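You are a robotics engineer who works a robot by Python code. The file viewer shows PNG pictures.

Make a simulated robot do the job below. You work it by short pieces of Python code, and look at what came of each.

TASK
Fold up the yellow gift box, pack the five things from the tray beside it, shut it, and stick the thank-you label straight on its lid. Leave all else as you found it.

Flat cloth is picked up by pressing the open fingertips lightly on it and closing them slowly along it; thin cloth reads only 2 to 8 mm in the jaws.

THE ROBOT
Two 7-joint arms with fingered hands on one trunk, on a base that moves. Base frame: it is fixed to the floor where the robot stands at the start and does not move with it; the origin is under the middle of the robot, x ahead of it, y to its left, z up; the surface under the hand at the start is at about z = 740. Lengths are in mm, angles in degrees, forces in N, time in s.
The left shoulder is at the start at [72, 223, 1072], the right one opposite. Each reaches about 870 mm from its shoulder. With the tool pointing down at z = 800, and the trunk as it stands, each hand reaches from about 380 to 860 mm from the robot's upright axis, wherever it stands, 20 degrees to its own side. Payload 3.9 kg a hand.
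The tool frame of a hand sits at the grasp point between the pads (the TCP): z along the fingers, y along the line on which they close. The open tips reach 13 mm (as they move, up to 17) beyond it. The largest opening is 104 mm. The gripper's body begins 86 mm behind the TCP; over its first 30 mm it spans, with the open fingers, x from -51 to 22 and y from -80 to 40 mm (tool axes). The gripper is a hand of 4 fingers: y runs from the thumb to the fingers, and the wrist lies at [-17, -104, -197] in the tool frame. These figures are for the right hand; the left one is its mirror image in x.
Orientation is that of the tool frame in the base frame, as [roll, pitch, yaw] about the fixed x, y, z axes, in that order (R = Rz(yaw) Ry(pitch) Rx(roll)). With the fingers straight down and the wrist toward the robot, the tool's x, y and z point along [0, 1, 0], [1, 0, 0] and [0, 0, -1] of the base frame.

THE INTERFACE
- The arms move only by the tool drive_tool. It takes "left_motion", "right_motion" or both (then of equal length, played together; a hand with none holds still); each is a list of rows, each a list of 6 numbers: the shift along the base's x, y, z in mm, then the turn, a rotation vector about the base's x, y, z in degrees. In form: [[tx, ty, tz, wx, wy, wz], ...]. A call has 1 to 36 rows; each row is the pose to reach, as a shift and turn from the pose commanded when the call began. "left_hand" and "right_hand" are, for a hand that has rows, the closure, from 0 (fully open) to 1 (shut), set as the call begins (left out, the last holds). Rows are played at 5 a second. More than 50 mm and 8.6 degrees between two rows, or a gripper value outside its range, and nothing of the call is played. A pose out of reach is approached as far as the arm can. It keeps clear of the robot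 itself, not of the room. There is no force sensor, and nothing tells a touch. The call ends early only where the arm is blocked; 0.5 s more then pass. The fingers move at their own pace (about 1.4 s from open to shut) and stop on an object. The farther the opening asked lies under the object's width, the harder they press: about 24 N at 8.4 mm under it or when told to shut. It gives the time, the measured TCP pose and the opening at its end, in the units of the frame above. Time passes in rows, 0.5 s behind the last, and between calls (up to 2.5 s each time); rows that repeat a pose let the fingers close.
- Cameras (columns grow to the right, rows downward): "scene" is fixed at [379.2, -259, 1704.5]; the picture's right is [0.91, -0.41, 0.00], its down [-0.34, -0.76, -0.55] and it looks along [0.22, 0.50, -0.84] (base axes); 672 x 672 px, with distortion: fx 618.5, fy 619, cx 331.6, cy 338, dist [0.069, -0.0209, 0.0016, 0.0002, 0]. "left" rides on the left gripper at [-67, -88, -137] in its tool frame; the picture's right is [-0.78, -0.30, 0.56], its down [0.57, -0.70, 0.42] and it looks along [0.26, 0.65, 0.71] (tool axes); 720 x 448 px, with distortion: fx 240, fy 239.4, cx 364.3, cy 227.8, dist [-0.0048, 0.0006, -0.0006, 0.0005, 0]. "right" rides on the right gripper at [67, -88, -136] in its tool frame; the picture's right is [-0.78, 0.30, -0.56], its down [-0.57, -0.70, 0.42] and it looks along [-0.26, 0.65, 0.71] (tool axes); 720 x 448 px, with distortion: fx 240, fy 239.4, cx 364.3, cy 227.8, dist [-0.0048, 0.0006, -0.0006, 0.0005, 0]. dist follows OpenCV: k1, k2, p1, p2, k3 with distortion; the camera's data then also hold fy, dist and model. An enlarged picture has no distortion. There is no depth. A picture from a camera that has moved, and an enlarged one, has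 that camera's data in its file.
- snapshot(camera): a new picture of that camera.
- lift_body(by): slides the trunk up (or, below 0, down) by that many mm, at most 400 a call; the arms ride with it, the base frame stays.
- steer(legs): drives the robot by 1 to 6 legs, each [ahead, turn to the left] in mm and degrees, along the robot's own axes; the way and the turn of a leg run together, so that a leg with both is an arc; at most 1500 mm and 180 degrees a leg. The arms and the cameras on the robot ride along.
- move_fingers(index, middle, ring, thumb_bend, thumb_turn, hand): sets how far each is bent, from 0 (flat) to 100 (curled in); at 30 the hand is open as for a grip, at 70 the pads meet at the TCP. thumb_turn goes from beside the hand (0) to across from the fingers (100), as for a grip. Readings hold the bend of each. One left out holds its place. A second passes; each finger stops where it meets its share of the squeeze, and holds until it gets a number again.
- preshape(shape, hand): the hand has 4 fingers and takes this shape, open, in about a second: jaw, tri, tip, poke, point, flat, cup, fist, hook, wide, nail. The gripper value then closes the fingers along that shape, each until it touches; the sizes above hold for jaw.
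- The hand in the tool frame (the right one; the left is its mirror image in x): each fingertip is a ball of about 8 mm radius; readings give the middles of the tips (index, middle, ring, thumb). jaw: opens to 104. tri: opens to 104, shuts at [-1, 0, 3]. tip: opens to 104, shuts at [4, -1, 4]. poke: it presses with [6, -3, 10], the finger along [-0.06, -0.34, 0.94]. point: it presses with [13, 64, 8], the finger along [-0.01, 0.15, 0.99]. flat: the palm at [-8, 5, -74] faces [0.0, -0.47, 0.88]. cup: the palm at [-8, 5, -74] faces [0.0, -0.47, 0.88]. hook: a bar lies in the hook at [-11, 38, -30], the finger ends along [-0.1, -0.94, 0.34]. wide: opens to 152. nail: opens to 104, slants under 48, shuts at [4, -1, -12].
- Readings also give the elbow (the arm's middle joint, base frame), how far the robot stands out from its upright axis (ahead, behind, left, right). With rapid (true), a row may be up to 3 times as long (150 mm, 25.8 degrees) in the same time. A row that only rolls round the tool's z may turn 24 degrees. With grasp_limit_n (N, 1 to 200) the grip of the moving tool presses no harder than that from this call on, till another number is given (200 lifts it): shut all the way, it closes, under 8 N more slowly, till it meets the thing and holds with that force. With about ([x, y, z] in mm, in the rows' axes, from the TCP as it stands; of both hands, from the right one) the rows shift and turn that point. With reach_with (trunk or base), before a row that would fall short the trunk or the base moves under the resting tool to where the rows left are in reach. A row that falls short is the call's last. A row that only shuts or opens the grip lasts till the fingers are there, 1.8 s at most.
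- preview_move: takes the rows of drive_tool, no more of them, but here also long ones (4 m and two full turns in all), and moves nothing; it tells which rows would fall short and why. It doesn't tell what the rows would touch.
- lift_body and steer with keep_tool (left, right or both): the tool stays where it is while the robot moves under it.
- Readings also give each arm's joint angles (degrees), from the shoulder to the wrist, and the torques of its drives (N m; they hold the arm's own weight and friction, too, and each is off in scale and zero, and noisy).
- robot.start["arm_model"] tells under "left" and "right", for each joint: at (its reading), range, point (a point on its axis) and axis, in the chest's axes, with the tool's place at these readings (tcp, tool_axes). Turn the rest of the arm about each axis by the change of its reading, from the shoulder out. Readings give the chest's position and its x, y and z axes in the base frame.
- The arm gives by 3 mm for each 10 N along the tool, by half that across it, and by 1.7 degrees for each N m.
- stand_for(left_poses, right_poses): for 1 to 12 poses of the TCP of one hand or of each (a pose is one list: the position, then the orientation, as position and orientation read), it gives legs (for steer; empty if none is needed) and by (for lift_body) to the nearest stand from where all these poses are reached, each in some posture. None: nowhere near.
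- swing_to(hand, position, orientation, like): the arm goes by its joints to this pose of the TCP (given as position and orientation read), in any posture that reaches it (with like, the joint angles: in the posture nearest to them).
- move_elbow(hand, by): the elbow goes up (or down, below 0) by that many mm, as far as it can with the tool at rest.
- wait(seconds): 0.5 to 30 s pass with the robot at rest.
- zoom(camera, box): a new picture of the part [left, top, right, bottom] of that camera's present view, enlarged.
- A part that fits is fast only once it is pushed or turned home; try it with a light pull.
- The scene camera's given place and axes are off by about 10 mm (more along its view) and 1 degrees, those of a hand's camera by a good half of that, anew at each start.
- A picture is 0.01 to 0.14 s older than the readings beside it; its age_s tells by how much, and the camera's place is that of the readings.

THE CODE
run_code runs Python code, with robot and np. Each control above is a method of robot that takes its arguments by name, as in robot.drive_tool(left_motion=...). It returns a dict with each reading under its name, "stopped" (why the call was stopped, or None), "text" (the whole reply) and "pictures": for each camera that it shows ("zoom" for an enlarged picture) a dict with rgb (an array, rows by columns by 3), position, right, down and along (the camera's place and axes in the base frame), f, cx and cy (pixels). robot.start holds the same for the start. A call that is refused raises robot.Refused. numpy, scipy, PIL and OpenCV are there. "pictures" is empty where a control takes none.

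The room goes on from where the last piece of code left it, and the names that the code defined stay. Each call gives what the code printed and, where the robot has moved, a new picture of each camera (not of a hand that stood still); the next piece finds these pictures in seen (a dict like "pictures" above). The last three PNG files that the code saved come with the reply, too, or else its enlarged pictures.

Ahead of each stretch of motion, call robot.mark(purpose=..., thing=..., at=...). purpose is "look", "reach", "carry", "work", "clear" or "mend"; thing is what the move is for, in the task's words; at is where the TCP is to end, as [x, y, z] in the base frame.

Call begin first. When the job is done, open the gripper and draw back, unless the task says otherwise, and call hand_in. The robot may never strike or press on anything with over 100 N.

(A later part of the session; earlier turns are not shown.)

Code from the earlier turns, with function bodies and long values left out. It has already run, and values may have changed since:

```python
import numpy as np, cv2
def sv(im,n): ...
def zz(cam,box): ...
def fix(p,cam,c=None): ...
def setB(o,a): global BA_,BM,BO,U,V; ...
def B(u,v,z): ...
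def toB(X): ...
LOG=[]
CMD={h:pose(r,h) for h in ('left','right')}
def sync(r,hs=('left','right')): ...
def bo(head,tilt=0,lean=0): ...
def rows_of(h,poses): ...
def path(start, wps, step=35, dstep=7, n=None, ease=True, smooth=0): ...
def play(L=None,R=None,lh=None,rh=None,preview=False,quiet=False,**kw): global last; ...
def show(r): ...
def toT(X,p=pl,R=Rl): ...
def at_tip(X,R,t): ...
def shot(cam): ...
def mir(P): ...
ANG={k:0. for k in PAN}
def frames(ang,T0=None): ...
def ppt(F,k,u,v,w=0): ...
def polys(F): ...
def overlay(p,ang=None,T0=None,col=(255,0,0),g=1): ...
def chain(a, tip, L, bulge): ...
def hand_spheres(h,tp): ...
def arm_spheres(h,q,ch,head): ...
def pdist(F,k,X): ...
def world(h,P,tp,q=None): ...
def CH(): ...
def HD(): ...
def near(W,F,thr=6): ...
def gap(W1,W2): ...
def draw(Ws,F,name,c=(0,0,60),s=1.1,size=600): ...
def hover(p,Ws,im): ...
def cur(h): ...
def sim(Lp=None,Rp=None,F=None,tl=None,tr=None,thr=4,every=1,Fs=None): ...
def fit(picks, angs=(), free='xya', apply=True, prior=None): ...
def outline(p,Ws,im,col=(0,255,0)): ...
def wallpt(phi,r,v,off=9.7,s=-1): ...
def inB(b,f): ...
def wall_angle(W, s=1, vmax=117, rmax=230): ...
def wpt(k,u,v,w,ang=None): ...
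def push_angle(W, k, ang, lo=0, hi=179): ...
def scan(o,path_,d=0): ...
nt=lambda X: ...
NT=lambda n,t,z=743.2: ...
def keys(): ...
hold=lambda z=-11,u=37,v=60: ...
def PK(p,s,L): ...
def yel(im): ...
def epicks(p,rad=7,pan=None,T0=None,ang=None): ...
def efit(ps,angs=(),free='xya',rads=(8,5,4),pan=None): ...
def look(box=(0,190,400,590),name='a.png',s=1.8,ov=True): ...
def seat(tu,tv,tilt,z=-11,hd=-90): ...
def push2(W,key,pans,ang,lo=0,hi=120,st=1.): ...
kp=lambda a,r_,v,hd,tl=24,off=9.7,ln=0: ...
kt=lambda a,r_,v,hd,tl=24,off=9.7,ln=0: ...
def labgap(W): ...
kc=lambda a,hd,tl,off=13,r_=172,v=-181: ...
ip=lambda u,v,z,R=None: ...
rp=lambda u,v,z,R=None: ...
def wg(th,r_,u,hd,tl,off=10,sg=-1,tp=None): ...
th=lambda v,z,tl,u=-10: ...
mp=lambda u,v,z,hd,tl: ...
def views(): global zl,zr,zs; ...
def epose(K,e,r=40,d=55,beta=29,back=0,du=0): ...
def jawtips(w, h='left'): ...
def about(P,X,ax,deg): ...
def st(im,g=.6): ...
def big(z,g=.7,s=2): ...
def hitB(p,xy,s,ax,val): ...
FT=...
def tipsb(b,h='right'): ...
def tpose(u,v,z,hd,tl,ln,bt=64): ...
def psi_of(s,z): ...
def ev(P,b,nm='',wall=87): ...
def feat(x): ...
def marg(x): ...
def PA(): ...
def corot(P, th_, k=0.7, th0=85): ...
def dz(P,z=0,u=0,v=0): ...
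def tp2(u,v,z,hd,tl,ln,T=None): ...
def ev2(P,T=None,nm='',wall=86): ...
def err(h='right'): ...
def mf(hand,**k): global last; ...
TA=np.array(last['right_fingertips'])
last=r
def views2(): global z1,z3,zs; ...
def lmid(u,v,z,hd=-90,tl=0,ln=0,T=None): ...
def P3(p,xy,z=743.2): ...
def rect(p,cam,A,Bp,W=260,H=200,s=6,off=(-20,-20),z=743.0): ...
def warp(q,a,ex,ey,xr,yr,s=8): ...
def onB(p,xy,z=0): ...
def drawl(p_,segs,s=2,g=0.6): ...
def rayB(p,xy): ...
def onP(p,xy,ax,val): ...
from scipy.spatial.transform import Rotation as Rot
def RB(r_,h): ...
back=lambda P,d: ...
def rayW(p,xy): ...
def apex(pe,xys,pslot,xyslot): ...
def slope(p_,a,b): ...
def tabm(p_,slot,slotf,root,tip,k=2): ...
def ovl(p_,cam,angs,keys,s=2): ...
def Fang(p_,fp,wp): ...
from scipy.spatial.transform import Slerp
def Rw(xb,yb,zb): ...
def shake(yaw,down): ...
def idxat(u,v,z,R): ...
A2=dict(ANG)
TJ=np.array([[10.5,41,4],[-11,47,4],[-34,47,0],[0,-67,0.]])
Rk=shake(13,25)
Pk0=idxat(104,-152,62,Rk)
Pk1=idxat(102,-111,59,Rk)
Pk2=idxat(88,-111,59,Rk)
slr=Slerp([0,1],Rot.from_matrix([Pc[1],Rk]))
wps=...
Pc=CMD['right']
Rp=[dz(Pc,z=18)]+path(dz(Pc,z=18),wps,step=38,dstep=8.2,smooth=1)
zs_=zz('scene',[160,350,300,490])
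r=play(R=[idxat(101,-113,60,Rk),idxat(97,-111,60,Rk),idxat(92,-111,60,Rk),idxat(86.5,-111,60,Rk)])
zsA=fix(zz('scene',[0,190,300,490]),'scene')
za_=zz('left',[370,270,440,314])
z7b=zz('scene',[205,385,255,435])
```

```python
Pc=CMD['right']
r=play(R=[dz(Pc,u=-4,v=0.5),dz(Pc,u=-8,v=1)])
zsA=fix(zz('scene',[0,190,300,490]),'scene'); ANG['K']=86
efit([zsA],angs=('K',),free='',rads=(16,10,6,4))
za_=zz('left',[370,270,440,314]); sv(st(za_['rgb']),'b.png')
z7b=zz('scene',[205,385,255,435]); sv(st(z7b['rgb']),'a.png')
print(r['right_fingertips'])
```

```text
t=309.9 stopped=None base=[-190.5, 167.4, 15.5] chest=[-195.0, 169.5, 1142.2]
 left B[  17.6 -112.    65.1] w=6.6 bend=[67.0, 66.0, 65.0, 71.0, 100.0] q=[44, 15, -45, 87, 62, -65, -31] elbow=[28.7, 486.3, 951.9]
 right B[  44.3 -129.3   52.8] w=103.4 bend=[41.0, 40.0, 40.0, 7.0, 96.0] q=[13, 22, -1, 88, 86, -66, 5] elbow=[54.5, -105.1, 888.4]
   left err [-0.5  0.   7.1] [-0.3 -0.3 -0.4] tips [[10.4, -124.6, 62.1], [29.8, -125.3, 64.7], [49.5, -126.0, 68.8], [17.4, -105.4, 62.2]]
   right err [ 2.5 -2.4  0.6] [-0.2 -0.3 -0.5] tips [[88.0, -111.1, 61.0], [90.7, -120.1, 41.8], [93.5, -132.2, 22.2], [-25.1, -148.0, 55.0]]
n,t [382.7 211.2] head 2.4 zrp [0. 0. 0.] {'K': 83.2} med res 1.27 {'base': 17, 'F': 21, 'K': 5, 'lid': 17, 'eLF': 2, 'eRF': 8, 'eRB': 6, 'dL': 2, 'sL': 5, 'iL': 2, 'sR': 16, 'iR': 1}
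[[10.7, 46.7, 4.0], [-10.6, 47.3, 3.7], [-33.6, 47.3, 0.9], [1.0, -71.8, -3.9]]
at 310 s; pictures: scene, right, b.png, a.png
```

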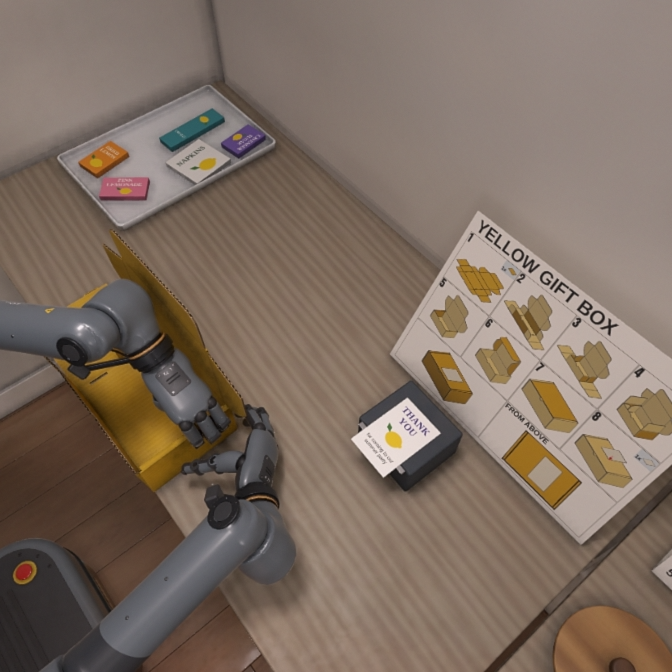

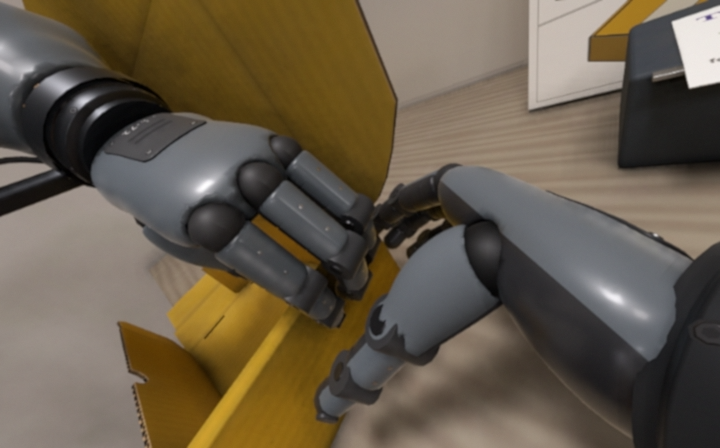

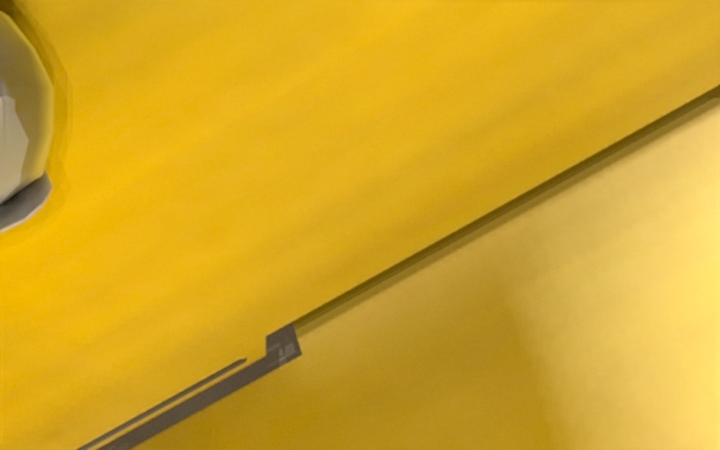

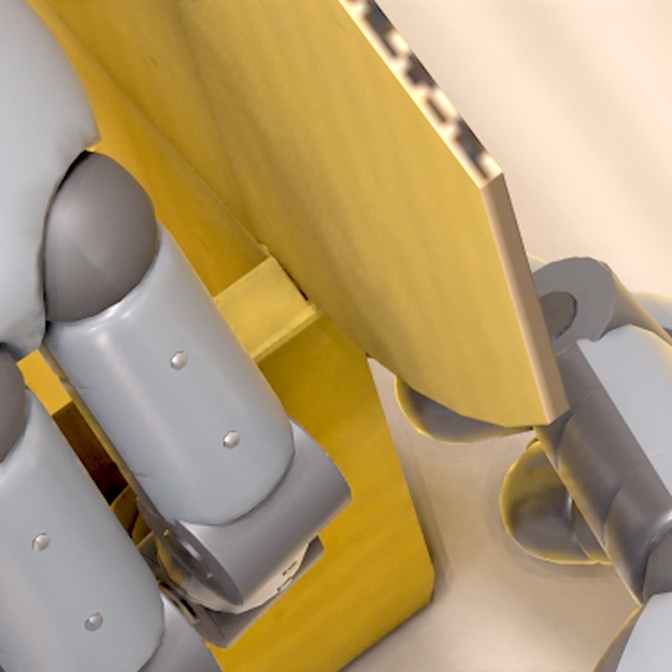

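```python
Pc=CMD['right']; Pl=CMD['left']
robot.mark(purpose='work',thing='right inner flap of the yellow gift box',at=list(np.round(dz(Pl,z=-9)[0],0)))
r=play(R=[dz(Pc,u=5),dz(Pc,u=9),dz(Pc,u=9),dz(Pc,u=9)],L=[Pl,dz(Pl,z=-3),dz(Pl,z=-6),dz(Pl,z=-9)])
zsA=fix(zz('scene',[0,190,300,490]),'scene'); ANG['K']=91
efit([zsA],angs=('K',),free='',rads=(16,10,6,4))
za_=zz('left',[370,270,440,314]); sv(st(za_['rgb']),'b.png')
z7b=zz('scene',[205,385,255,435]); sv(st(z7b['rgb']),'a.png')
print(r['left_fingertips'])
```

```text
t=312.3 stopped=None base=[-190.6, 167.4, 15.5] chest=[-198.2, 169.8, 1142.8]
 left B[  17.4 -111.4   65. ] w=7.4 bend=[67.0, 66.0, 64.0, 72.0, 100.0] q=[44, 15, -45, 87, 62, -64, -32] elbow=[26.6, 488.3, 951.7]
 right B[  50.3 -126.3   52. ] w=98.0 bend=[45.0, 40.0, 40.0, 9.0, 96.0] q=[15, 22, -1, 85, 86, -66, 4] elbow=[63.4, -94.6, 894.5]
   left err [-0.7  0.6 16. ] [-0.7 -0.7 -0.2] tips [[10.2, -124.0, 62.0], [29.6, -124.7, 64.8], [49.3, -125.6, 67.9], [18.4, -105.7, 62.7]]
   right err [-0.5  0.6 -0.2] [-0.2 -0.4  0. ] tips [[88.7, -110.0, 61.1], [96.7, -116.7, 41.1], [99.6, -128.7, 21.5], [-19.0, -145.6, 54.2]]
n,t [382.7 211.2] head 2.4 zrp [0. 0. 0.] {'K': 88.7} med res 1.11 {'base': 14, 'F': 21, 'K': 6, 'lid': 6, 'tuck': 23, 'eLF': 2, 'eRF': 9, 'eRB': 8, 'dL': 8, 'dR': 12, 'sL': 4, 'sR': 17}
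[[-8.0, 11.8, 4.0], [11.4, 13.8, 2.4], [31.1, 16.1, 0.4], [1.3, -5.9, 1.7]]
at 312 s; pictures: scene, right, b.png, a.png
```

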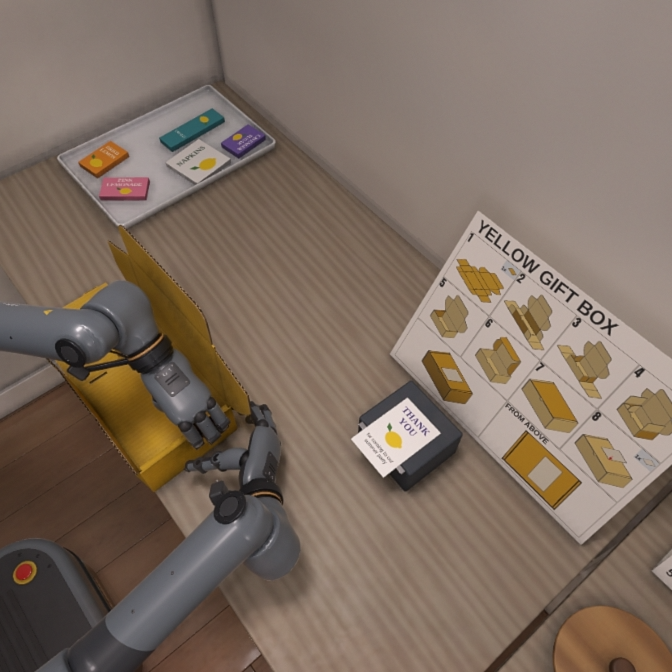

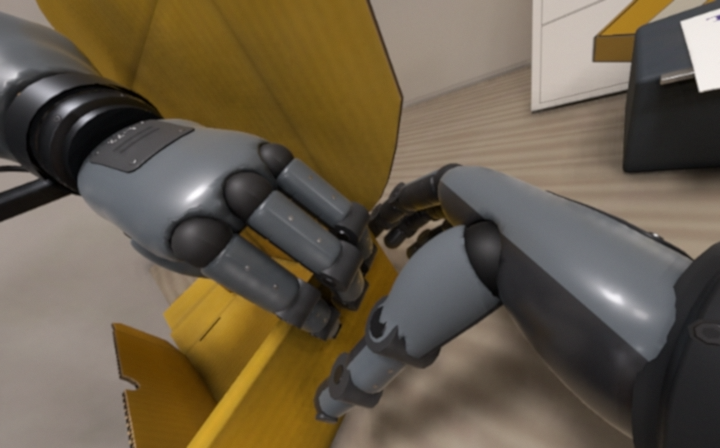

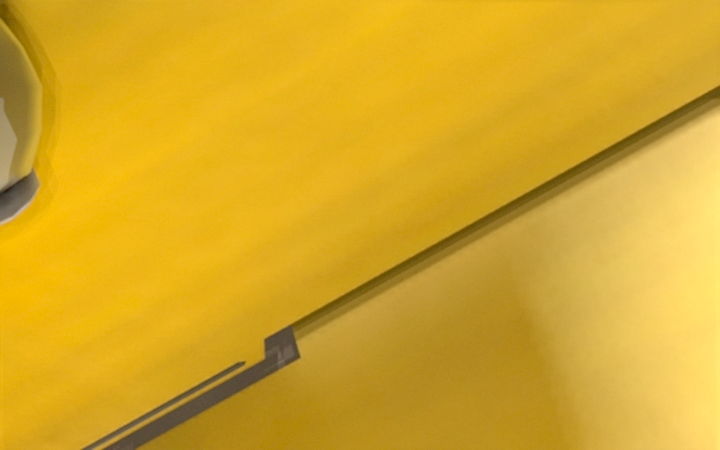

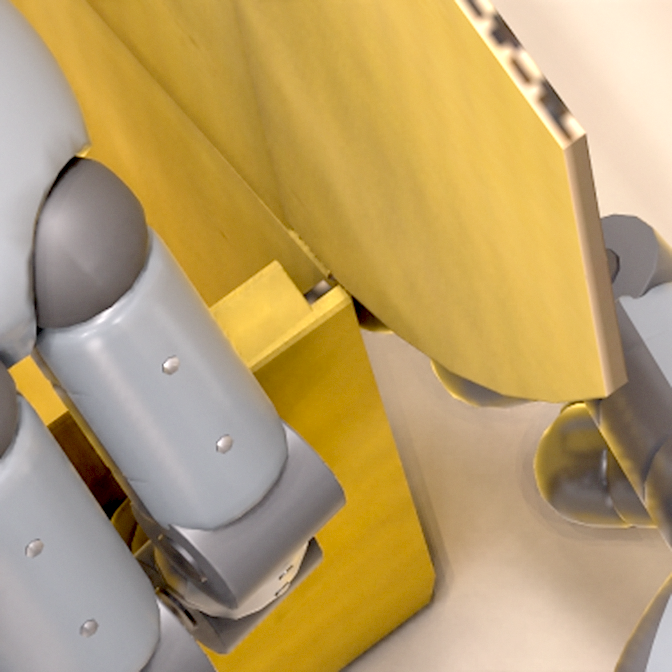

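```python
import inspect
print(CMD)
for c in ['scene','left','right']:
    p=robot.snapshot(camera=c)
    from PIL import Image
    Image.fromarray(p['pictures'][c]['rgb']).save(f'/tmp/{c}.png')
print(p['text'])
```

```text
<lambda> (z=-11, u=37, v=60)
<lambda> (P, d)
{'left': (array([368.2, 197. , 792.2]), array([[ 0.9,  0.3,  0.1],
       [ 0.3, -0.9, -0.1],
       [ 0. ,  0.1, -1. ]])), 'right': (array([403.7, 192.2, 795.4]), array([[-0.2,  0.9, -0.4],
       [ 0.4,  0.5,  0.8],
       [ 0.9,  0. , -0.4]]))}
taken
at 312 s; pictures: scene.png, left.png, right.png
```

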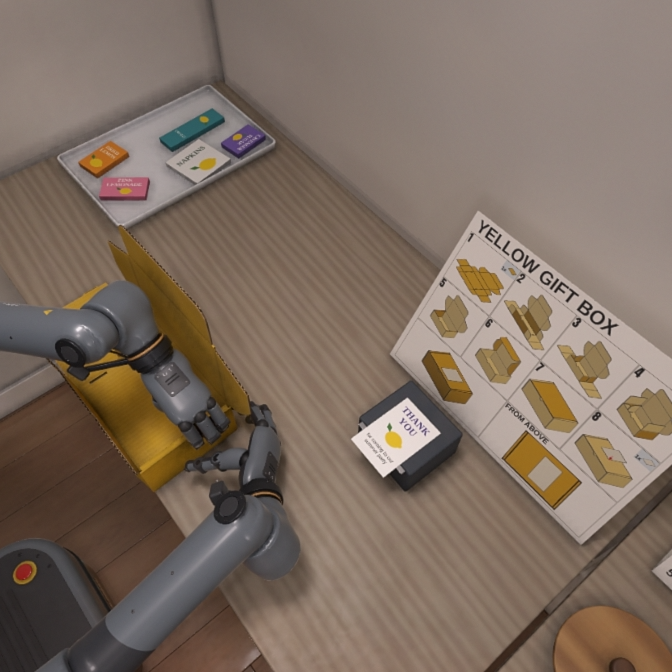

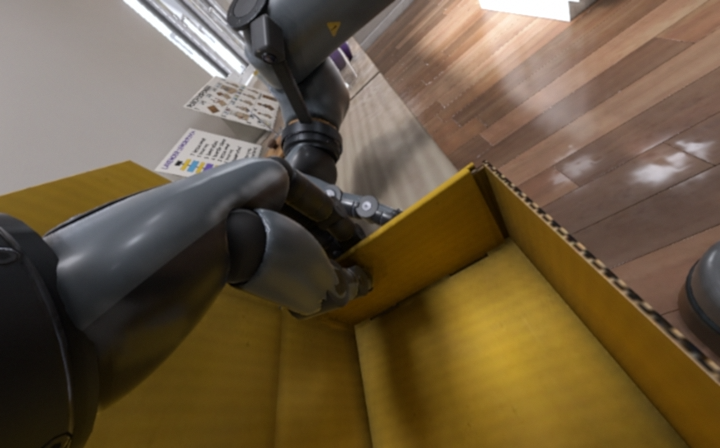

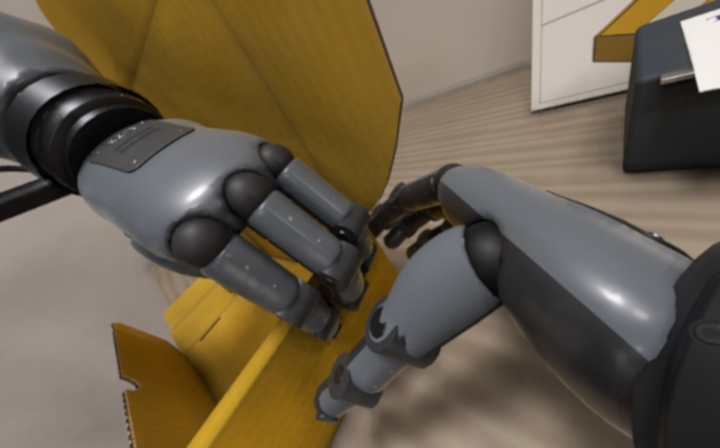

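```python
a=zz('left',[430,150,560,290]); sv(big(a,0.7,1),'a.png') if False else None
print(type(a), a.keys() if isinstance(a,dict) else None)
from PIL import Image
def svz(p,n,g=0.7):
    im=(255*(p['rgb']/255.)**g).astype(np.uint8); Image.fromarray(im).save('/tmp/'+n)
svz(a,'za.png')
b=zz('left',[340,220,520,340]); svz(b,'zb.png')
c=zz('right',[170,280,380,448]); svz(c,'zc.png')
print(last.keys()); print(last['text'])
```

```text
<class 'dict'> dict_keys(['position', 'right', 'down', 'along', 'f', 'cx', 'cy', 'age_s', 'rgb'])
dict_keys(['stopped', 'text', 'time_s', 'left_position', 'left_orientation', 'left_width', 'left_shape', 'left_bend', 'left_fingertips', 'left_joint angles', 'left_joint torques', 'left_elbow', 'right_position', 'right_orientation', 'right_width', 'right_shape', 'right_bend', 'right_fingertips', 'right_joint angles', 'right_joint torques', 'right_elbow', "left joints allow a turn about the tool's z of", "right joints allow a turn about the tool's z of", 'trunk travel left (down, up)', 'robot x, y, heading', 'stands out', 'chest position', 'chest axes', 'pictures'])
time_s: 312.3
left_position: [367.3, 197.4, 808.2]
left_orientation: [173.3, -2.7, 20.1]
left_width: 7.4
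left_shape: wide
left_bend: [67.0, 66.0, 64.0, 72.0, 100.0]
left_fingertips: [[-8.0, 11.8, 4.0], [11.4, 13.8, 2.4], [31.1, 16.1, 0.4], [1.3, -5.9, 1.7]]
left_joint angles: [43.5, 14.9, -45.4, 86.9, 61.7, -64.1, -31.5]
left_joint torques: [4.45, 2.32, -0.65, -1.64, -0.39, -1.47, -0.16]
left_elbow: [26.6, 488.3, 951.7]
right_position: [403.1, 192.6, 795.2]
right_orientation: [179.3, -64.7, 120.4]
right_width: 98.0
right_shape: fingers
right_bend: [45.0, 40.0, 40.0, 9.0, 96.0]
right_fingertips: [[11.1, 41.2, 2.6], [-10.6, 47.3, 3.7], [-33.6, 47.3, 0.9], [1.0, -71.8, -3.9]]
right_joint angles: [14.8, 22.1, -1.3, 84.8, 86.4, -66.4, 3.6]
right_joint torques: [14.61, 5.79, 4.37, 8.72, 0.51, 0.21, 0.08]
right_elbow: [63.4, -94.6, 894.5]
left joints allow a turn about the tool's z of: [60.0, -90.0]
right joints allow a turn about the tool's z of: [140.0, -50.0]
trunk travel left (down, up): [-595.0, 345.0]
robot x, y, heading: [-190.6, 167.4, 15.5]
stands out: [664.0, 244.0, 322.0, 396.0]
chest position: [-198.2, 169.8, 1142.8]
chest axes: [[0.964, 0.266, 0.0027], [-0.266, 0.964, -0.001], [-0.0029, 0.0002, 1.0]]
at 312 s; pictures: za.png, zb.png, zc.png
```

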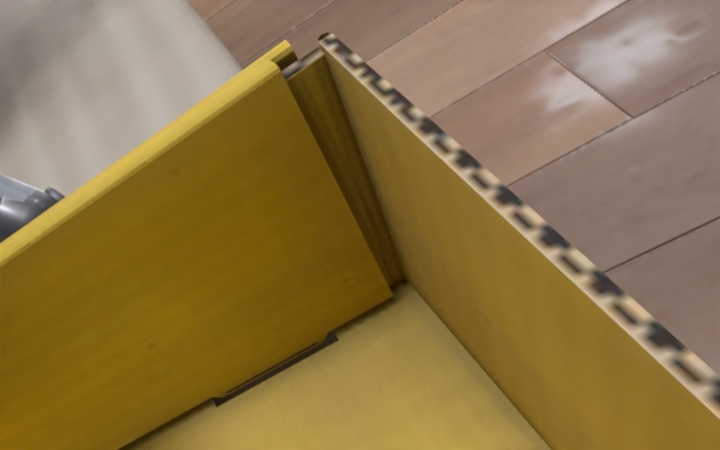

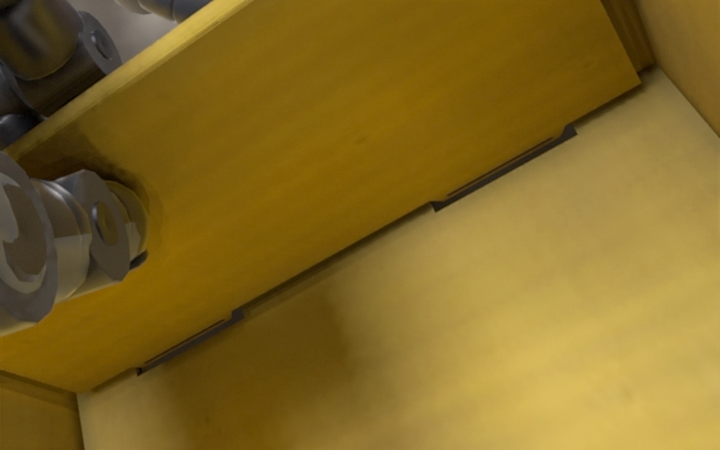

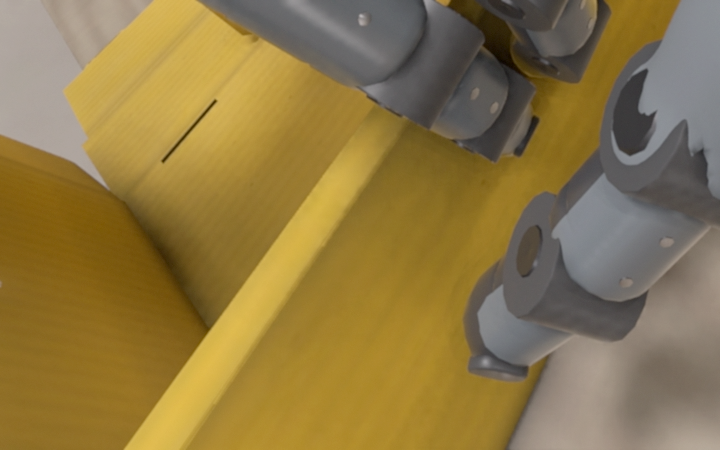

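```python
import dis
for i,l in enumerate(LOG[-45:]):
    p=np.array(l['right_position']); R=Rot.from_euler('xyz',l['right_orientation'],degrees=True).as_matrix()
    th=toB(p+R@np.array(l['right_fingertips'][3]))
    Rb=BM.T@R if np.shape(BM)==(3,3) else R
    print(len(LOG)-45+i,l['time_s'],l['right_shape'],l['right_bend'],'tcp',np.round(toB(p),0),'th',np.round(th,0),'z',np.round(Rb[:,2],2),'y',np.round(Rb[:,1],2))
print(TA)
print(FT if 'FT' in globals() else None)
```

```text
87 242.2 fingers [29.0, 0.0, 71.0, 99.0, 100.0] tcp [ -74. -104.   22.] th [ -74. -120.   28.] z [ 0.1  0.1 -1. ] y [-0.1  1.   0.1]
88 243.3 fingers [29.0, 0.0, 71.0, 99.0, 100.0] tcp [ -73. -104.   20.] th [ -73. -121.   24.] z [ 0.1  0.1 -1. ] y [-0.1  1.   0.1]
89 245.3 fingers [29.0, 4.0, 63.0, 39.0, 99.0] tcp [ -73. -103.   23.] th [ -68. -147.   15.] z [ 0.1  0.1 -1. ] y [-0.1  1.   0.1]
90 246.7 fingers [29.0, 0.0, 56.0, 38.0, 99.0] tcp [ -76. -104.   20.] th [ -69. -148.   13.] z [ 0.1  0.1 -1. ] y [-0.1  1.   0.1]
91 248.0 fingers [31.0, 0.0, 60.0, 37.0, 99.0] tcp [ -76. -104.   20.] th [ -71. -147.   14.] z [ 0.1  0.1 -1. ] y [-0.1  1.   0.1]
92 249.3 fingers [32.0, 3.0, 63.0, 46.0, 99.0] tcp [ -76. -104.   20.] th [ -70. -146.   13.] z [ 0.1  0.1 -1. ] y [-0.1  1.   0.1]
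93 250.6 fingers [32.0, 0.0, 70.0, 46.0, 99.0] tcp [ -76. -104.   22.] th [ -70. -146.   15.] z [ 0.1  0.1 -1. ] y [-0.1  1.   0.1]
94 251.9 fingers [30.0, 0.0, 72.0, 46.0, 99.0] tcp [ -75. -102.   22.] th [ -69. -144.   14.] z [ 0.1  0.1 -1. ] y [-0.1  1.   0.1]
95 252.8 fingers [30.0, 5.0, 72.0, 46.0, 99.0] tcp [ -75. -106.   22.] th [ -69. -148.   15.] z [ 0.1  0.1 -1. ] y [-0.1  1.   0.1]
96 254.1 fingers [32.0, 2.0, 71.0, 46.0, 100.0] tcp [ -74. -106.   22.] th [ -72. -121.   17.] z [ 0.1  0.1 -1. ] y [-0.1  1.   0.1]
97 257.0 fingers [33.0, 0.0, 72.0, 48.0, 100.0] tcp [ -72. -107.   21.] th [ -70. -122.   16.] z [ 0.1  0.1 -1. ] y [-0.1  1.   0.1]
98 258.9 fingers [33.0, 0.0, 72.0, 49.0, 100.0] tcp [ -72. -107.   20.] th [ -70. -122.   16.] z [ 0.1  0.1 -1. ] y [-0.1  1.   0.1]
99 260.1 fingers [33.0, 0.0, 72.0, 51.0, 100.0] tcp [ -72. -107.   21.] th [ -71. -122.   17.] z [ 0.1  0.1 -1. ] y [-0.1  1.   0.1]
100 261.1 fingers [33.0, 1.0, 72.0, 50.0, 100.0] tcp [ -72. -106.   22.] th [ -71. -121.   18.] z [ 0.1  0.1 -1. ] y [-0.1  1.   0.1]
101 266.2 fingers [33.0, 0.0, 72.0, 52.0, 100.0] tcp [ -74. -107.   21.] th [ -71. -122.   18.] z [ 0.1  0.1 -1. ] y [-0.1  1.   0.1]
102 267.9 fingers [33.0, 0.0, 72.0, 54.0, 100.0] tcp [ -74. -106.   21.] th [ -71. -124.   17.] z [ 0.1  0.1 -1. ] y [-0.1  1.   0.1]
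103 269.2 fingers [33.0, 1.0, 60.0, 61.0, 100.0] tcp [ -73. -108.   21.] th [ -72. -123.   18.] z [ 0.1  0.1 -1. ] y [-0.1  1.   0.1]
104 270.1 fingers [32.0, 1.0, 60.0, 62.0, 100.0] tcp [ -73. -106.   21.] th [ -71. -122.   19.] z [ 0.1  0.1 -1. ] y [-0.1  1.   0.1]
105 271.6 fingers [33.0, 4.0, 60.0, 62.0, 100.0] tcp [ -75. -107.   21.] th [ -73. -122.   19.] z [ 0.1  0.1 -1. ] y [-0.1  1.   0.1]
106 272.9 fingers [33.0, 0.0, 66.0, 59.0, 100.0] tcp [ -73. -107.   20.] th [ -73. -120.   19.] z [ 0.1  0.1 -1. ] y [-0.1  1.   0.1]
107 274.2 fingers [34.0, 1.0, 71.0, 59.0, 100.0] tcp [ -73. -107.   20.] th [ -72. -120.   20.] z [ 0.1  0.1 -1. ] y [-0.1  1.   0.1]
108 275.6 fingers [34.0, 0.0, 71.0, 59.0, 100.0] tcp [ -73. -107.   20.] th [ -72. -121.   19.] z [ 0.1  0.1 -1. ] y [-0.1  1.   0.1]
109 276.6 fingers [34.0, 0.0, 71.0, 59.0, 100.0] tcp [ -73. -107.   20.] th [ -71. -121.   19.] z [ 0.1  0.1 -1. ] y [-0.1  1.   0.1]
110 277.2 fingers [34.0, 0.0, 71.0, 59.0, 100.0] tcp [ -73. -108.   22.] th [ -72. -122.   21.] z [ 0.1  0.1 -1. ] y [-0.1  1.   0.1]
111 278.0 fingers [34.0, 0.0, 72.0, 58.0, 100.0] tcp [ -73. -109.   22.] th [ -73. -123.   22.] z [ 0.1  0.1 -1. ] y [-0.1  1.   0.1]
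112 278.8 fingers [34.0, 1.0, 72.0, 58.0, 100.0] tcp [ -73. -109.   21.] th [ -74. -123.   21.] z [ 0.1  0.1 -1. ] y [-0.1  1.   0.1]
113 281.9 fingers [34.0, 0.0, 72.0, 57.0, 100.0] tcp [ -73. -111.   22.] th [ -71. -125.   21.] z [ 0.1  0.1 -1. ] y [-0.1  1.   0.1]
114 283.5 fingers [34.0, 0.0, 72.0, 58.0, 100.0] tcp [ -73. -111.   21.] th [ -72. -124.   21.] z [ 0.1  0.1 -1. ] y [-0.1  1.   0.1]
115 284.7 fingers [34.0, 0.0, 72.0, 58.0, 100.0] tcp [ -73. -111.   21.] th [ -72. -125.   21.] z [ 0.1  0.1 -1. ] y [-0.1  1.   0.1]
116 285.5 fingers [35.0, 0.0, 72.0, 58.0, 100.0] tcp [ -73. -111.   21.] th [ -73. -125.   21.] z [ 0.1  0.1 -1. ] y [-0.1  1.   0.1]
117 287.0 fingers [36.0, 2.0, 72.0, 57.0, 100.0] tcp [ -74. -109.   22.] th [ -73. -124.   20.] z [ 0.1  0.1 -1. ] y [-0.1  1.   0.1]
118 287.7 fingers [36.0, 3.0, 72.0, 57.0, 100.0] tcp [ -74. -109.   22.] th [ -73. -124.   20.] z [ 0.1  0.1 -1. ] y [-0.1  1.   0.1]
119 290.4 fingers [37.0, 9.0, 73.0, 57.0, 100.0] tcp [ -74. -108.   22.] th [ -72. -123.   22.] z [ 0.1  0.1 -1. ] y [-0.1  1.   0.1]
120 291.3 fingers [37.0, 9.0, 73.0, 57.0, 100.0] tcp [ -74. -108.   23.] th [ -72. -123.   22.] z [ 0.1  0.1 -1. ] y [-0.1  1.   0.1]
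121 293.9 fingers [37.0, 10.0, 73.0, 57.0, 100.0] tcp [ -74. -109.   22.] th [ -72. -124.   22.] z [ 0.1  0.1 -1. ] y [-0.1  1.   0.1]
122 295.2 fingers [25.0, 10.0, 61.0, 51.0, 100.0] tcp [ -74. -109.   22.] th [ -72. -135.   18.] z [ 0.1  0.1 -1. ] y [-0.1  1.   0.1]
123 296.7 fingers [22.0, 10.0, 61.0, 60.0, 100.0] tcp [ -71. -115.   58.] th [ -68. -141.   56.] z [ 0.1  0.1 -1. ] y [-0.1  1.   0. ]
124 297.8 fingers [19.0, 10.0, 61.0, 60.0, 100.0] tcp [ -72. -116.   59.] th [ -69. -142.   57.] z [ 0.1  0.1 -1. ] y [-0.1  1.   0.1]
125 299.8 fingers [16.0, 39.0, 60.0, 47.0, 100.0] tcp [ -71. -116.   58.] th [ -66. -149.   54.] z [ 0.1  0.1 -1. ] y [-0.1  1.   0.1]
126 300.5 fingers [16.0, 47.0, 60.0, 47.0, 100.0] tcp [ -76. -114.   59.] th [ -71. -148.   55.] z [ 0.1  0.1 -1. ] y [-0.1  1.   0.1]
127 303.8 fingers [39.0, 40.0, 40.0, 8.0, 96.0] tcp [ -76. -114.   58.] th [ -68. -185.   59.] z [ 0.1  0.1 -1. ] y [-0.1  1.   0.1]
128 307.7 fingers [45.0, 40.0, 40.0, 9.0, 96.0] tcp [  66. -142.   51.] th [  -3. -162.   53.] z [-0.2  0.9 -0.4] y [1.  0.2 0. ]
129 309.0 fingers [41.0, 40.0, 40.0, 9.0, 96.0] tcp [  52. -130.   52.] th [ -17. -149.   55.] z [-0.2  0.9 -0.4] y [1.  0.2 0. ]
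130 309.9 fingers [41.0, 40.0, 40.0, 7.0, 96.0] tcp [  44. -129.   53.] th [ -25. -148.   55.] z [-0.2  0.9 -0.4] y [1.  0.2 0. ]
131 312.3 fingers [45.0, 40.0, 40.0, 9.0, 96.0] tcp [  50. -126.   52.] th [ -19. -146.   54.] z [-0.2  0.9 -0.4] y [1.  0.2 0. ]
[[ 11.7  57.7   2.8]
 [-10.6 106.3 -20.2]
 [-32.   26.6   0.9]
 [ -0.6 -15.6   2.7]]
{0: array([[  0. ,  16. ,  95. , -24. ],
       [ 14. ,  15. ,  83. , -14. ],
       [ 20. ,  14.5,  74. ,  -6. ],
       [ 30. ,  12. ,  59.5,   3. ],
       [ 40. ,  11.5,  48. ,   4. ],
       [ 50. ,  10. ,  34. ,   4. ],
       [ 70. ,   7. ,   7. ,   4. ],
       [ 80. ,   6. ,  -6. ,   0. ]]), 1: array([[  0. , -11. , 105. , -20. ],
       [ 15. , -11. ,  84. , -13. ],
       [ 30. , -11. ,  60.5,   3.5],
       [ 50. , -11. ,  34. ,   4. ],
       [ 70. , -11. ,   7. ,   4. ],
       [ 80. , -11. ,  -6. ,   0. ]]), 2: array([[  0. , -39. ,  97. , -24. ],
       [ 12. , -36.5,  84. , -16. ],
       [ 18. , -36. ,  77. ,  -7. ],
       [ 30. , -35. ,  60. ,   0. ],
       [ 50. , -32. ,  34. ,   1. ],
       [ 70. , -30. ,   7. ,   0. ],
       [ 80. , -29. ,  -6. ,  -4. ]]), 3: array([[  0. ,   0. , -84. , -15. ],
       [ 30. ,   0. , -60. ,   1. ],
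       [ 50. ,   0. , -34. ,   3. ],
       [ 64. ,   0. , -17. ,   3.5],
       [ 70. ,   0. ,  -8.5,   3. ]])}
at 312 s; pictures: none, as the robot has not moved
```

```python
for i,l in enumerate(LOG[:88]):
    p=np.array(l['right_position']); R=Rot.from_euler('xyz',l['right_orientation'],degrees=True).as_matrix()
    th=toB(p+R@np.array(l['right_fingertips'][3]))
    Rb=BM.T@R
    if l['time_s']>195: print(i,l['time_s'],l['right_shape'],l['right_bend'],'tcp',np.round(toB(p),0),'th',np.round(th,0),'z',np.round(Rb[:,2],2).tolist(),'y',np.round(Rb[:,1],2).tolist())
np.set_printoptions(precision=2,suppress=True)
print(BM.T@bo(0,15,0)); print(BM.T@bo(0,0,10))
```

```text
55 195.8 fingers [30.0, 30.0, 28.0, 65.0, 100.0] tcp [ -78. -232.   76.] th [ -78. -239.   60.] z [0.02, 0.81, -0.59] y [0.01, 0.59, 0.81]
56 198.1 fingers [30.0, 30.0, 28.0, 65.0, 100.0] tcp [ -78. -232.   76.] th [ -78. -239.   60.] z [0.02, 0.81, -0.59] y [0.01, 0.59, 0.81]
57 199.8 fingers [30.0, 30.0, 28.0, 65.0, 100.0] tcp [ -79. -232.   76.] th [ -79. -239.   60.] z [0.02, 0.81, -0.59] y [0.01, 0.59, 0.81]
58 201.2 fingers [30.0, 30.0, 28.0, 65.0, 100.0] tcp [ -79. -232.   76.] th [ -79. -239.   60.] z [0.02, 0.81, -0.59] y [0.01, 0.59, 0.81]
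59 203.3 fingers [30.0, 29.0, 28.0, 48.0, 100.0] tcp [ -69. -111.   84.] th [ -69. -123.   71.] z [-0.01, 0.57, -0.82] y [-0.02, 0.82, 0.58]
60 205.0 fingers [32.0, 29.0, 28.0, 65.0, 100.0] tcp [ -70. -105.   80.] th [ -69. -120.   71.] z [0.01, 0.3, -0.95] y [-0.02, 0.95, 0.3]
61 208.3 fingers [30.0, 30.0, 28.0, 65.0, 100.0] tcp [-128. -208.   51.] th [-115. -215.   41.] z [0.43, 0.83, -0.37] y [-0.65, 0.56, 0.52]
62 209.6 fingers [30.0, 7.0, 49.0, 67.0, 100.0] tcp [-128. -208.   51.] th [-118. -214.   43.] z [0.42, 0.83, -0.37] y [-0.65, 0.56, 0.52]
63 211.9 fingers [30.0, 0.0, 49.0, 66.0, 100.0] tcp [-131. -114.   77.] th [-121. -123.   74.] z [0.43, 0.49, -0.76] y [-0.65, 0.75, 0.12]
64 213.7 fingers [30.0, 0.0, 52.0, 63.0, 100.0] tcp [-124. -109.   76.] th [-118. -122.   71.] z [0.54, 0.3, -0.79] y [-0.34, 0.93, 0.12]
65 216.1 fingers [34.0, 0.0, 49.0, 67.0, 100.0] tcp [-122. -110.   72.] th [-116. -123.   67.] z [0.37, 0.24, -0.9] y [-0.31, 0.94, 0.12]
66 217.1 fingers [31.0, 0.0, 49.0, 66.0, 100.0] tcp [-121. -109.   65.] th [-118. -120.   63.] z [0.17, 0.17, -0.97] y [-0.3, 0.95, 0.11]
67 218.4 fingers [30.0, 0.0, 55.0, 65.0, 100.0] tcp [-121. -109.   64.] th [-116. -123.   59.] z [0.17, 0.17, -0.97] y [-0.3, 0.95, 0.11]
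68 219.4 fingers [30.0, 0.0, 56.0, 67.0, 100.0] tcp [-123. -108.   59.] th [-116. -125.   52.] z [0.09, 0.15, -0.98] y [-0.3, 0.94, 0.12]
69 220.4 fingers [31.0, 0.0, 56.0, 69.0, 100.0] tcp [-124. -108.   58.] th [-119. -117.   56.] z [0.08, 0.15, -0.99] y [-0.31, 0.94, 0.12]
70 221.8 fingers [33.0, 0.0, 56.0, 69.0, 100.0] tcp [-124. -108.   59.] th [-121. -115.   55.] z [0.08, 0.15, -0.99] y [-0.31, 0.94, 0.12]
71 223.0 fingers [29.0, 0.0, 56.0, 60.0, 100.0] tcp [-123. -107.   60.] th [-116. -132.   54.] z [0.08, 0.15, -0.98] y [-0.3, 0.95, 0.12]
72 224.0 fingers [30.0, 0.0, 60.0, 60.0, 100.0] tcp [-123. -108.   59.] th [-113. -134.   53.] z [0.08, 0.15, -0.98] y [-0.31, 0.94, 0.12]
73 225.1 fingers [30.0, 0.0, 67.0, 55.0, 100.0] tcp [-123. -108.   59.] th [-114. -132.   55.] z [0.08, 0.15, -0.98] y [-0.31, 0.94, 0.12]
74 226.3 fingers [30.0, 0.0, 71.0, 54.0, 100.0] tcp [-123. -108.   59.] th [-115. -133.   54.] z [0.08, 0.15, -0.99] y [-0.31, 0.95, 0.12]
75 227.2 fingers [30.0, 0.0, 71.0, 42.0, 100.0] tcp [-123. -108.   60.] th [-113. -125.   54.] z [0.08, 0.15, -0.99] y [-0.3, 0.95, 0.12]
76 228.2 fingers [30.0, 0.0, 71.0, 43.0, 100.0] tcp [-122. -105.   58.] th [-115. -124.   52.] z [0.1, 0.13, -0.99] y [-0.16, 0.98, 0.11]
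77 229.4 fingers [33.0, 0.0, 72.0, 53.0, 100.0] tcp [-123. -103.   57.] th [-115. -130.   50.] z [0.1, 0.14, -0.98] y [-0.16, 0.98, 0.12]
78 230.7 fingers [30.0, 0.0, 73.0, 60.0, 100.0] tcp [-123. -101.   39.] th [-116. -131.   34.] z [0.11, 0.13, -0.98] y [-0.11, 0.99, 0.12]
79 231.8 fingers [32.0, 0.0, 75.0, 58.0, 100.0] tcp [-122. -102.   40.] th [-116. -130.   37.] z [0.11, 0.13, -0.99] y [-0.11, 0.99, 0.12]
80 233.3 fingers [32.0, 0.0, 75.0, 58.0, 100.0] tcp [ -74. -103.   37.] th [ -67. -129.   36.] z [0.11, 0.13, -0.99] y [-0.11, 0.99, 0.12]
81 234.4 fingers [30.0, 0.0, 75.0, 56.0, 100.0] tcp [ -75. -103.   34.] th [ -68. -129.   32.] z [0.12, 0.13, -0.98] y [-0.11, 0.99, 0.12]
82 235.3 fingers [30.0, 0.0, 75.0, 50.0, 100.0] tcp [ -74. -103.   29.] th [ -69. -128.   28.] z [0.12, 0.13, -0.98] y [-0.11, 0.99, 0.11]
83 236.2 fingers [26.0, 0.0, 62.0, 50.0, 100.0] tcp [ -74. -102.   24.] th [ -70. -124.   24.] z [0.11, 0.13, -0.99] y [-0.11, 0.99, 0.12]
84 237.2 fingers [27.0, 0.0, 62.0, 50.0, 100.0] tcp [ -75. -104.   29.] th [ -73. -125.   30.] z [0.11, 0.13, -0.99] y [-0.11, 0.99, 0.12]
85 238.2 fingers [30.0, 2.0, 69.0, 50.0, 100.0] tcp [ -75. -106.   27.] th [ -75. -124.   30.] z [0.11, 0.13, -0.99] y [-0.12, 0.99, 0.12]
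86 239.1 fingers [32.0, 0.0, 71.0, 98.0, 100.0] tcp [ -75. -106.   27.] th [ -74. -122.   34.] z [0.11, 0.13, -0.99] y [-0.11, 0.99, 0.12]
87 242.2 fingers [29.0, 0.0, 71.0, 99.0, 100.0] tcp [ -74. -104.   22.] th [ -74. -120.   28.] z [0.11, 0.13, -0.99] y [-0.11, 0.99, 0.12]
[[ 0.    0.97  0.26]
 [ 1.   -0.   -0.  ]
 [ 0.    0.26 -0.97]]
[[ 0.    1.    0.  ]
 [ 0.98 -0.    0.17]
 [ 0.17  0.   -0.98]]
at 312 s; pictures: none, as the robot has not moved
```

```python
Rk=CMD['right'][1]
TJo=jawtips(104,'right'); TJc=jawtips(0,'right'); print(TJo,TJc)
Rp_=bo(0,10,0)
def thp(u,v,z): return at_tip(B(u,v,z),Rp_,TJc[3])
P0=CMD['right']
w1=[dz(P0,1,4,-42), (B(35,-232,72),Rk)]
print(toB(w1[0][0]), toB(idxat(80,-205,72,Rk)[0]))
w1[1]=idxat(72,-208,72,Rk)
Rm=Slerp([0,1],Rot.from_matrix([Rk,Rp_]))([0.45,0.85]).as_matrix()
w2=[(B(-40,-215,105),Rm[0]),(B(-58,-150,120),Rm[1]),thp(-62,-115,104)]
pa=path(P0,w1,step=30); pb=path(w1[-1],w2,step=35,smooth=1)
print(len(pa),len(pb))
Lc=(np.array(last['left_position']),CMD['left'][1])
sim([Lc]*len(pa),pa,tr=TJo)
sim([Lc]*(len(pb)+1),pb+[thp(-62,-114.5,91)],tr=TJc)
```

```text
[[ 12.  59.   3.]
 [-11.  60.   4.]
 [-35.  60.   0.]
 [  0. -60.   1.]] [[  7.   8.   4.]
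 [-11.   8.   4.]
 [-30.   8.   0.]
 [  0.  -9.   3.]]
[  54.76 -168.83   53.17] [  41.88 -222.11   64.17]
5 12
0 gap (17.2, 'idxT', 'thT')  L {'eRB/idxT': -5.1, 'eRB/midT': -3.8, 'eRB/ringT': -2.3, 'sR/idxM': 0.7, 'sR/idxT': -6.2, 'sR/midT': -5.6, 'sR/ringT': -4.8, 'pR/idxM': 2.9, 'pR/idxT': 3.8, 'iR/idxT': 2.0, 'iR/midT': 2.6, 'iR/ringT': 3.4, 'iR/thT': -1.1} R {}
1 gap (34.4, 'idxM', 'thT')  L {'eRB/idxT': -5.1, 'eRB/midT': -3.8, 'eRB/ringT': -2.3, 'sR/idxM': 0.7, 'sR/idxT': -6.2, 'sR/midT': -5.6, 'sR/ringT': -4.8, 'pR/idxM': 2.9, 'pR/idxT': 3.8, 'iR/idxT': 2.0, 'iR/midT': 2.6, 'iR/ringT': 3.4, 'iR/thT': -1.1} R {}
2 gap (46.7, 'ringM', 'idxT')  L {'eRB/idxT': -5.1, 'eRB/midT': -3.8, 'eRB/ringT': -2.3, 'sR/idxM': 0.7, 'sR/idxT': -6.2, 'sR/midT': -5.6, 'sR/ringT': -4.8, 'pR/idxM': 2.9, 'pR/idxT': 3.8, 'iR/idxT': 2.0, 'iR/midT': 2.6, 'iR/ringT': 3.4, 'iR/thT': -1.1} R {}
3 gap (54.6, 'ringM', 'idxT')  L {'eRB/idxT': -5.1, 'eRB/midT': -3.8, 'eRB/ringT': -2.3, 'sR/idxM': 0.7, 'sR/idxT': -6.2, 'sR/midT': -5.6, 'sR/ringT': -4.8, 'pR/idxM': 2.9, 'pR/idxT': 3.8, 'iR/idxT': 2.0, 'iR/midT': 2.6, 'iR/ringT': 3.4, 'iR/thT': -1.1} R {}
4 gap (60.7, 'ringM', 'idxT')  L {'eRB/idxT': -5.1, 'eRB/midT': -3.8, 'eRB/ringT': -2.3, 'sR/idxM': 0.7, 'sR/idxT': -6.2, 'sR/midT': -5.6, 'sR/ringT': -4.8, 'pR/idxM': 2.9, 'pR/idxT': 3.8, 'iR/idxT': 2.0, 'iR/midT': 2.6, 'iR/ringT': 3.4, 'iR/thT': -1.1} R {}
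q {'left': array([ 44.39,  14.5 , -45.25,  85.7 ,  62.12, -64.67, -31.2 ]), 'right': array([ 14.43,  29.39,   7.09,  79.84,  94.22, -75.64,  -1.29])}
0 gap (57.2, 'midM', 'idxT')  L {'eRB/idxT': -5.1, 'eRB/midT': -3.8, 'eRB/ringT': -2.3, 'sR/idxM': 0.7, 'sR/idxT': -6.2, 'sR/midT': -5.6, 'sR/ringT': -4.8, 'pR/idxM': 2.9, 'pR/idxT': 3.8, 'iR/idxT': 2.0, 'iR/midT': 2.6, 'iR/ringT': 3.4, 'iR/thT': -1.1} R {}
1 gap (53.5, 'midP', 'idxT')  L {'eRB/idxT': -5.1, 'eRB/midT': -3.8, 'eRB/ringT': -2.3, 'sR/idxM': 0.7, 'sR/idxT': -6.2, 'sR/midT': -5.6, 'sR/ringT': -4.8, 'pR/idxM': 2.9, 'pR/idxT': 3.8, 'iR/idxT': 2.0, 'iR/midT': 2.6, 'iR/ringT': 3.4, 'iR/thT': -1.1} R {}
2 gap (52.7, 'midP', 'idxT')  L {'eRB/idxT': -5.1, 'eRB/midT': -3.8, 'eRB/ringT': -2.3, 'sR/idxM': 0.7, 'sR/idxT': -6.2, 'sR/midT': -5.6, 'sR/ringT': -4.8, 'pR/idxM': 2.9, 'pR/idxT': 3.8, 'iR/idxT': 2.0, 'iR/midT': 2.6, 'iR/ringT': 3.4, 'iR/thT': -1.1} R {}
3 gap (55.9, 'midP', 'idxT')  L {'eRB/idxT': -5.1, 'eRB/midT': -3.8, 'eRB/ringT': -2.3, 'sR/idxM': 0.7, 'sR/idxT': -6.2, 'sR/midT': -5.6, 'sR/ringT': -4.8, 'pR/idxM': 2.9, 'pR/idxT': 3.8, 'iR/idxT': 2.0, 'iR/midT': 2.6, 'iR/ringT': 3.4, 'iR/thT': -1.1} R {}
4 gap (57.8, 'idxP', 'idxT')  L {'eRB/idxT': -5.1, 'eRB/midT': -3.8, 'eRB/ringT': -2.3, 'sR/idxM': 0.7, 'sR/idxT': -6.2, 'sR/midT': -5.6, 'sR/ringT': -4.8, 'pR/idxM': 2.9, 'pR/idxT': 3.8, 'iR/idxT': 2.0, 'iR/midT': 2.6, 'iR/ringT': 3.4, 'iR/thT': -1.1} R {}
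5 gap (55.0, 'idxP', 'idxT')  L {'eRB/idxT': -5.1, 'eRB/midT': -3.8, 'eRB/ringT': -2.3, 'sR/idxM': 0.7, 'sR/idxT': -6.2, 'sR/midT': -5.6, 'sR/ringT': -4.8, 'pR/idxM': 2.9, 'pR/idxT': 3.8, 'iR/idxT': 2.0, 'iR/midT': 2.6, 'iR/ringT': 3.4, 'iR/thT': -1.1} R {}
6 gap (45.3, 'idxP', 'idxM')  L {'eRB/idxT': -5.1, 'eRB/midT': -3.8, 'eRB/ringT': -2.3, 'sR/idxM': 0.7, 'sR/idxT': -6.2, 'sR/midT': -5.6, 'sR/ringT': -4.8, 'pR/idxM': 2.9, 'pR/idxT': 3.8, 'iR/idxT': 2.0, 'iR/midT': 2.6, 'iR/ringT': 3.4, 'iR/thT': -1.1} R {}
7 gap (35.9, 'idxP', 'idxM')  L {'eRB/idxT': -5.1, 'eRB/midT': -3.8, 'eRB/ringT': -2.3, 'sR/idxM': 0.7, 'sR/idxT': -6.2, 'sR/midT': -5.6, 'sR/ringT': -4.8, 'pR/idxM': 2.9, 'pR/idxT': 3.8, 'iR/idxT': 2.0, 'iR/midT': 2.6, 'iR/ringT': 3.4, 'iR/thT': -1.1} R {}
8 gap (26.7, 'idxP', 'idxP')  L {'eRB/idxT': -5.1, 'eRB/midT': -3.8, 'eRB/ringT': -2.3, 'sR/idxM': 0.7, 'sR/idxT': -6.2, 'sR/midT': -5.6, 'sR/ringT': -4.8, 'pR/idxM': 2.9, 'pR/idxT': 3.8, 'iR/idxT': 2.0, 'iR/midT': 2.6, 'iR/ringT': 3.4, 'iR/thT': -1.1} R {}
9 gap (19.1, 'idxP', 'midP')  L {'eRB/idxT': -5.1, 'eRB/midT': -3.8, 'eRB/ringT': -2.3, 'sR/idxM': 0.7, 'sR/idxT': -6.2, 'sR/midT': -5.6, 'sR/ringT': -4.8, 'pR/idxM': 2.9, 'pR/idxT': 3.8, 'iR/idxT': 2.0, 'iR/midT': 2.6, 'iR/ringT': 3.4, 'iR/thT': -1.1} R {}
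10 gap (10.0, 'idxP', 'midP')  L {'eRB/idxT': -5.1, 'eRB/midT': -3.8, 'eRB/ringT': -2.3, 'sR/idxM': 0.7, 'sR/idxT': -6.2, 'sR/midT': -5.6, 'sR/ringT': -4.8, 'pR/idxM': 2.9, 'pR/idxT': 3.8, 'iR/idxT': 2.0, 'iR/midT': 2.6, 'iR/ringT': 3.4, 'iR/thT': -1.1} R {}
11 gap (9.1, 'palm', 'midP')  L {'eRB/idxT': -5.1, 'eRB/midT': -3.8, 'eRB/ringT': -2.3, 'sR/idxM': 0.7, 'sR/idxT': -6.2, 'sR/midT': -5.6, 'sR/ringT': -4.8, 'pR/idxM': 2.9, 'pR/idxT': 3.8, 'iR/idxT': 2.0, 'iR/midT': 2.6, 'iR/ringT': 3.4, 'iR/thT': -1.1} R {}
12 gap (11.1, 'idxP', 'midP')  L {'eRB/idxT': -5.1, 'eRB/midT': -3.8, 'eRB/ringT': -2.3, 'sR/idxM': 0.7, 'sR/idxT': -6.2, 'sR/midT': -5.6, 'sR/ringT': -4.8, 'pR/idxM': 2.9, 'pR/idxT': 3.8, 'iR/idxT': 2.0, 'iR/midT': 2.6, 'iR/ringT': 3.4, 'iR/thT': -1.1} R {'sR/midT': 2.0, 'sR/thT': 2.0, 'pR/idxT': 0.8, 'pR/midT': 1.3, 'pR/thT': -5.0, 'iR/idxT': 0.3, 'iR/thT': -4.1}
q {'left': array([ 44.39,  14.5 , -45.25,  85.7 ,  62.12, -64.67, -31.2 ]), 'right': array([ -0.27,  28.12, -36.17, 131.71,  -9.58, -78.66,  44.57])}
at 312 s; pictures: none, as the robot has not moved
```

```python
robot.mark(purpose='reach',thing='spine of the right double wall of the gift box',at=[float(x) for x in thp(-64,-115,101)[0]])
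r=robot.preshape(shape='jaw',hand='right'); last=r
w2[-1]=thp(-64,-114.5,101)
pall=path(P0,w1+w2,step=35,smooth=1)
k=5
Lup=path(CMD['left'],[dz(CMD['left'],8)],n=k)
print(len(pall),[np.round(toB(p[0])).tolist() for p in pall])
play(R=pall,preview=True)
```

```text
15 [[52.0, -140.0, 52.0], [51.0, -166.0, 54.0], [44.0, -196.0, 59.0], [31.0, -216.0, 66.0], [17.0, -223.0, 74.0], [1.0, -221.0, 83.0], [-15.0, -218.0, 91.0], [-30.0, -215.0, 100.0], [-41.0, -206.0, 106.0], [-46.0, -192.0, 110.0], [-51.0, -176.0, 114.0], [-55.0, -160.0, 117.0], [-57.0, -141.0, 115.0], [-56.0, -124.0, 109.0], [-56.0, -114.0, 106.0]]
every row is in reach
right fingertips at the last pose, as now bent (base frame): [[351.0, 202.0, 856.0], [359.0, 180.0, 855.0], [365.0, 157.0, 858.0], [241.0, 156.0, 837.0]]
at 313 s; pictures: scene, right
```

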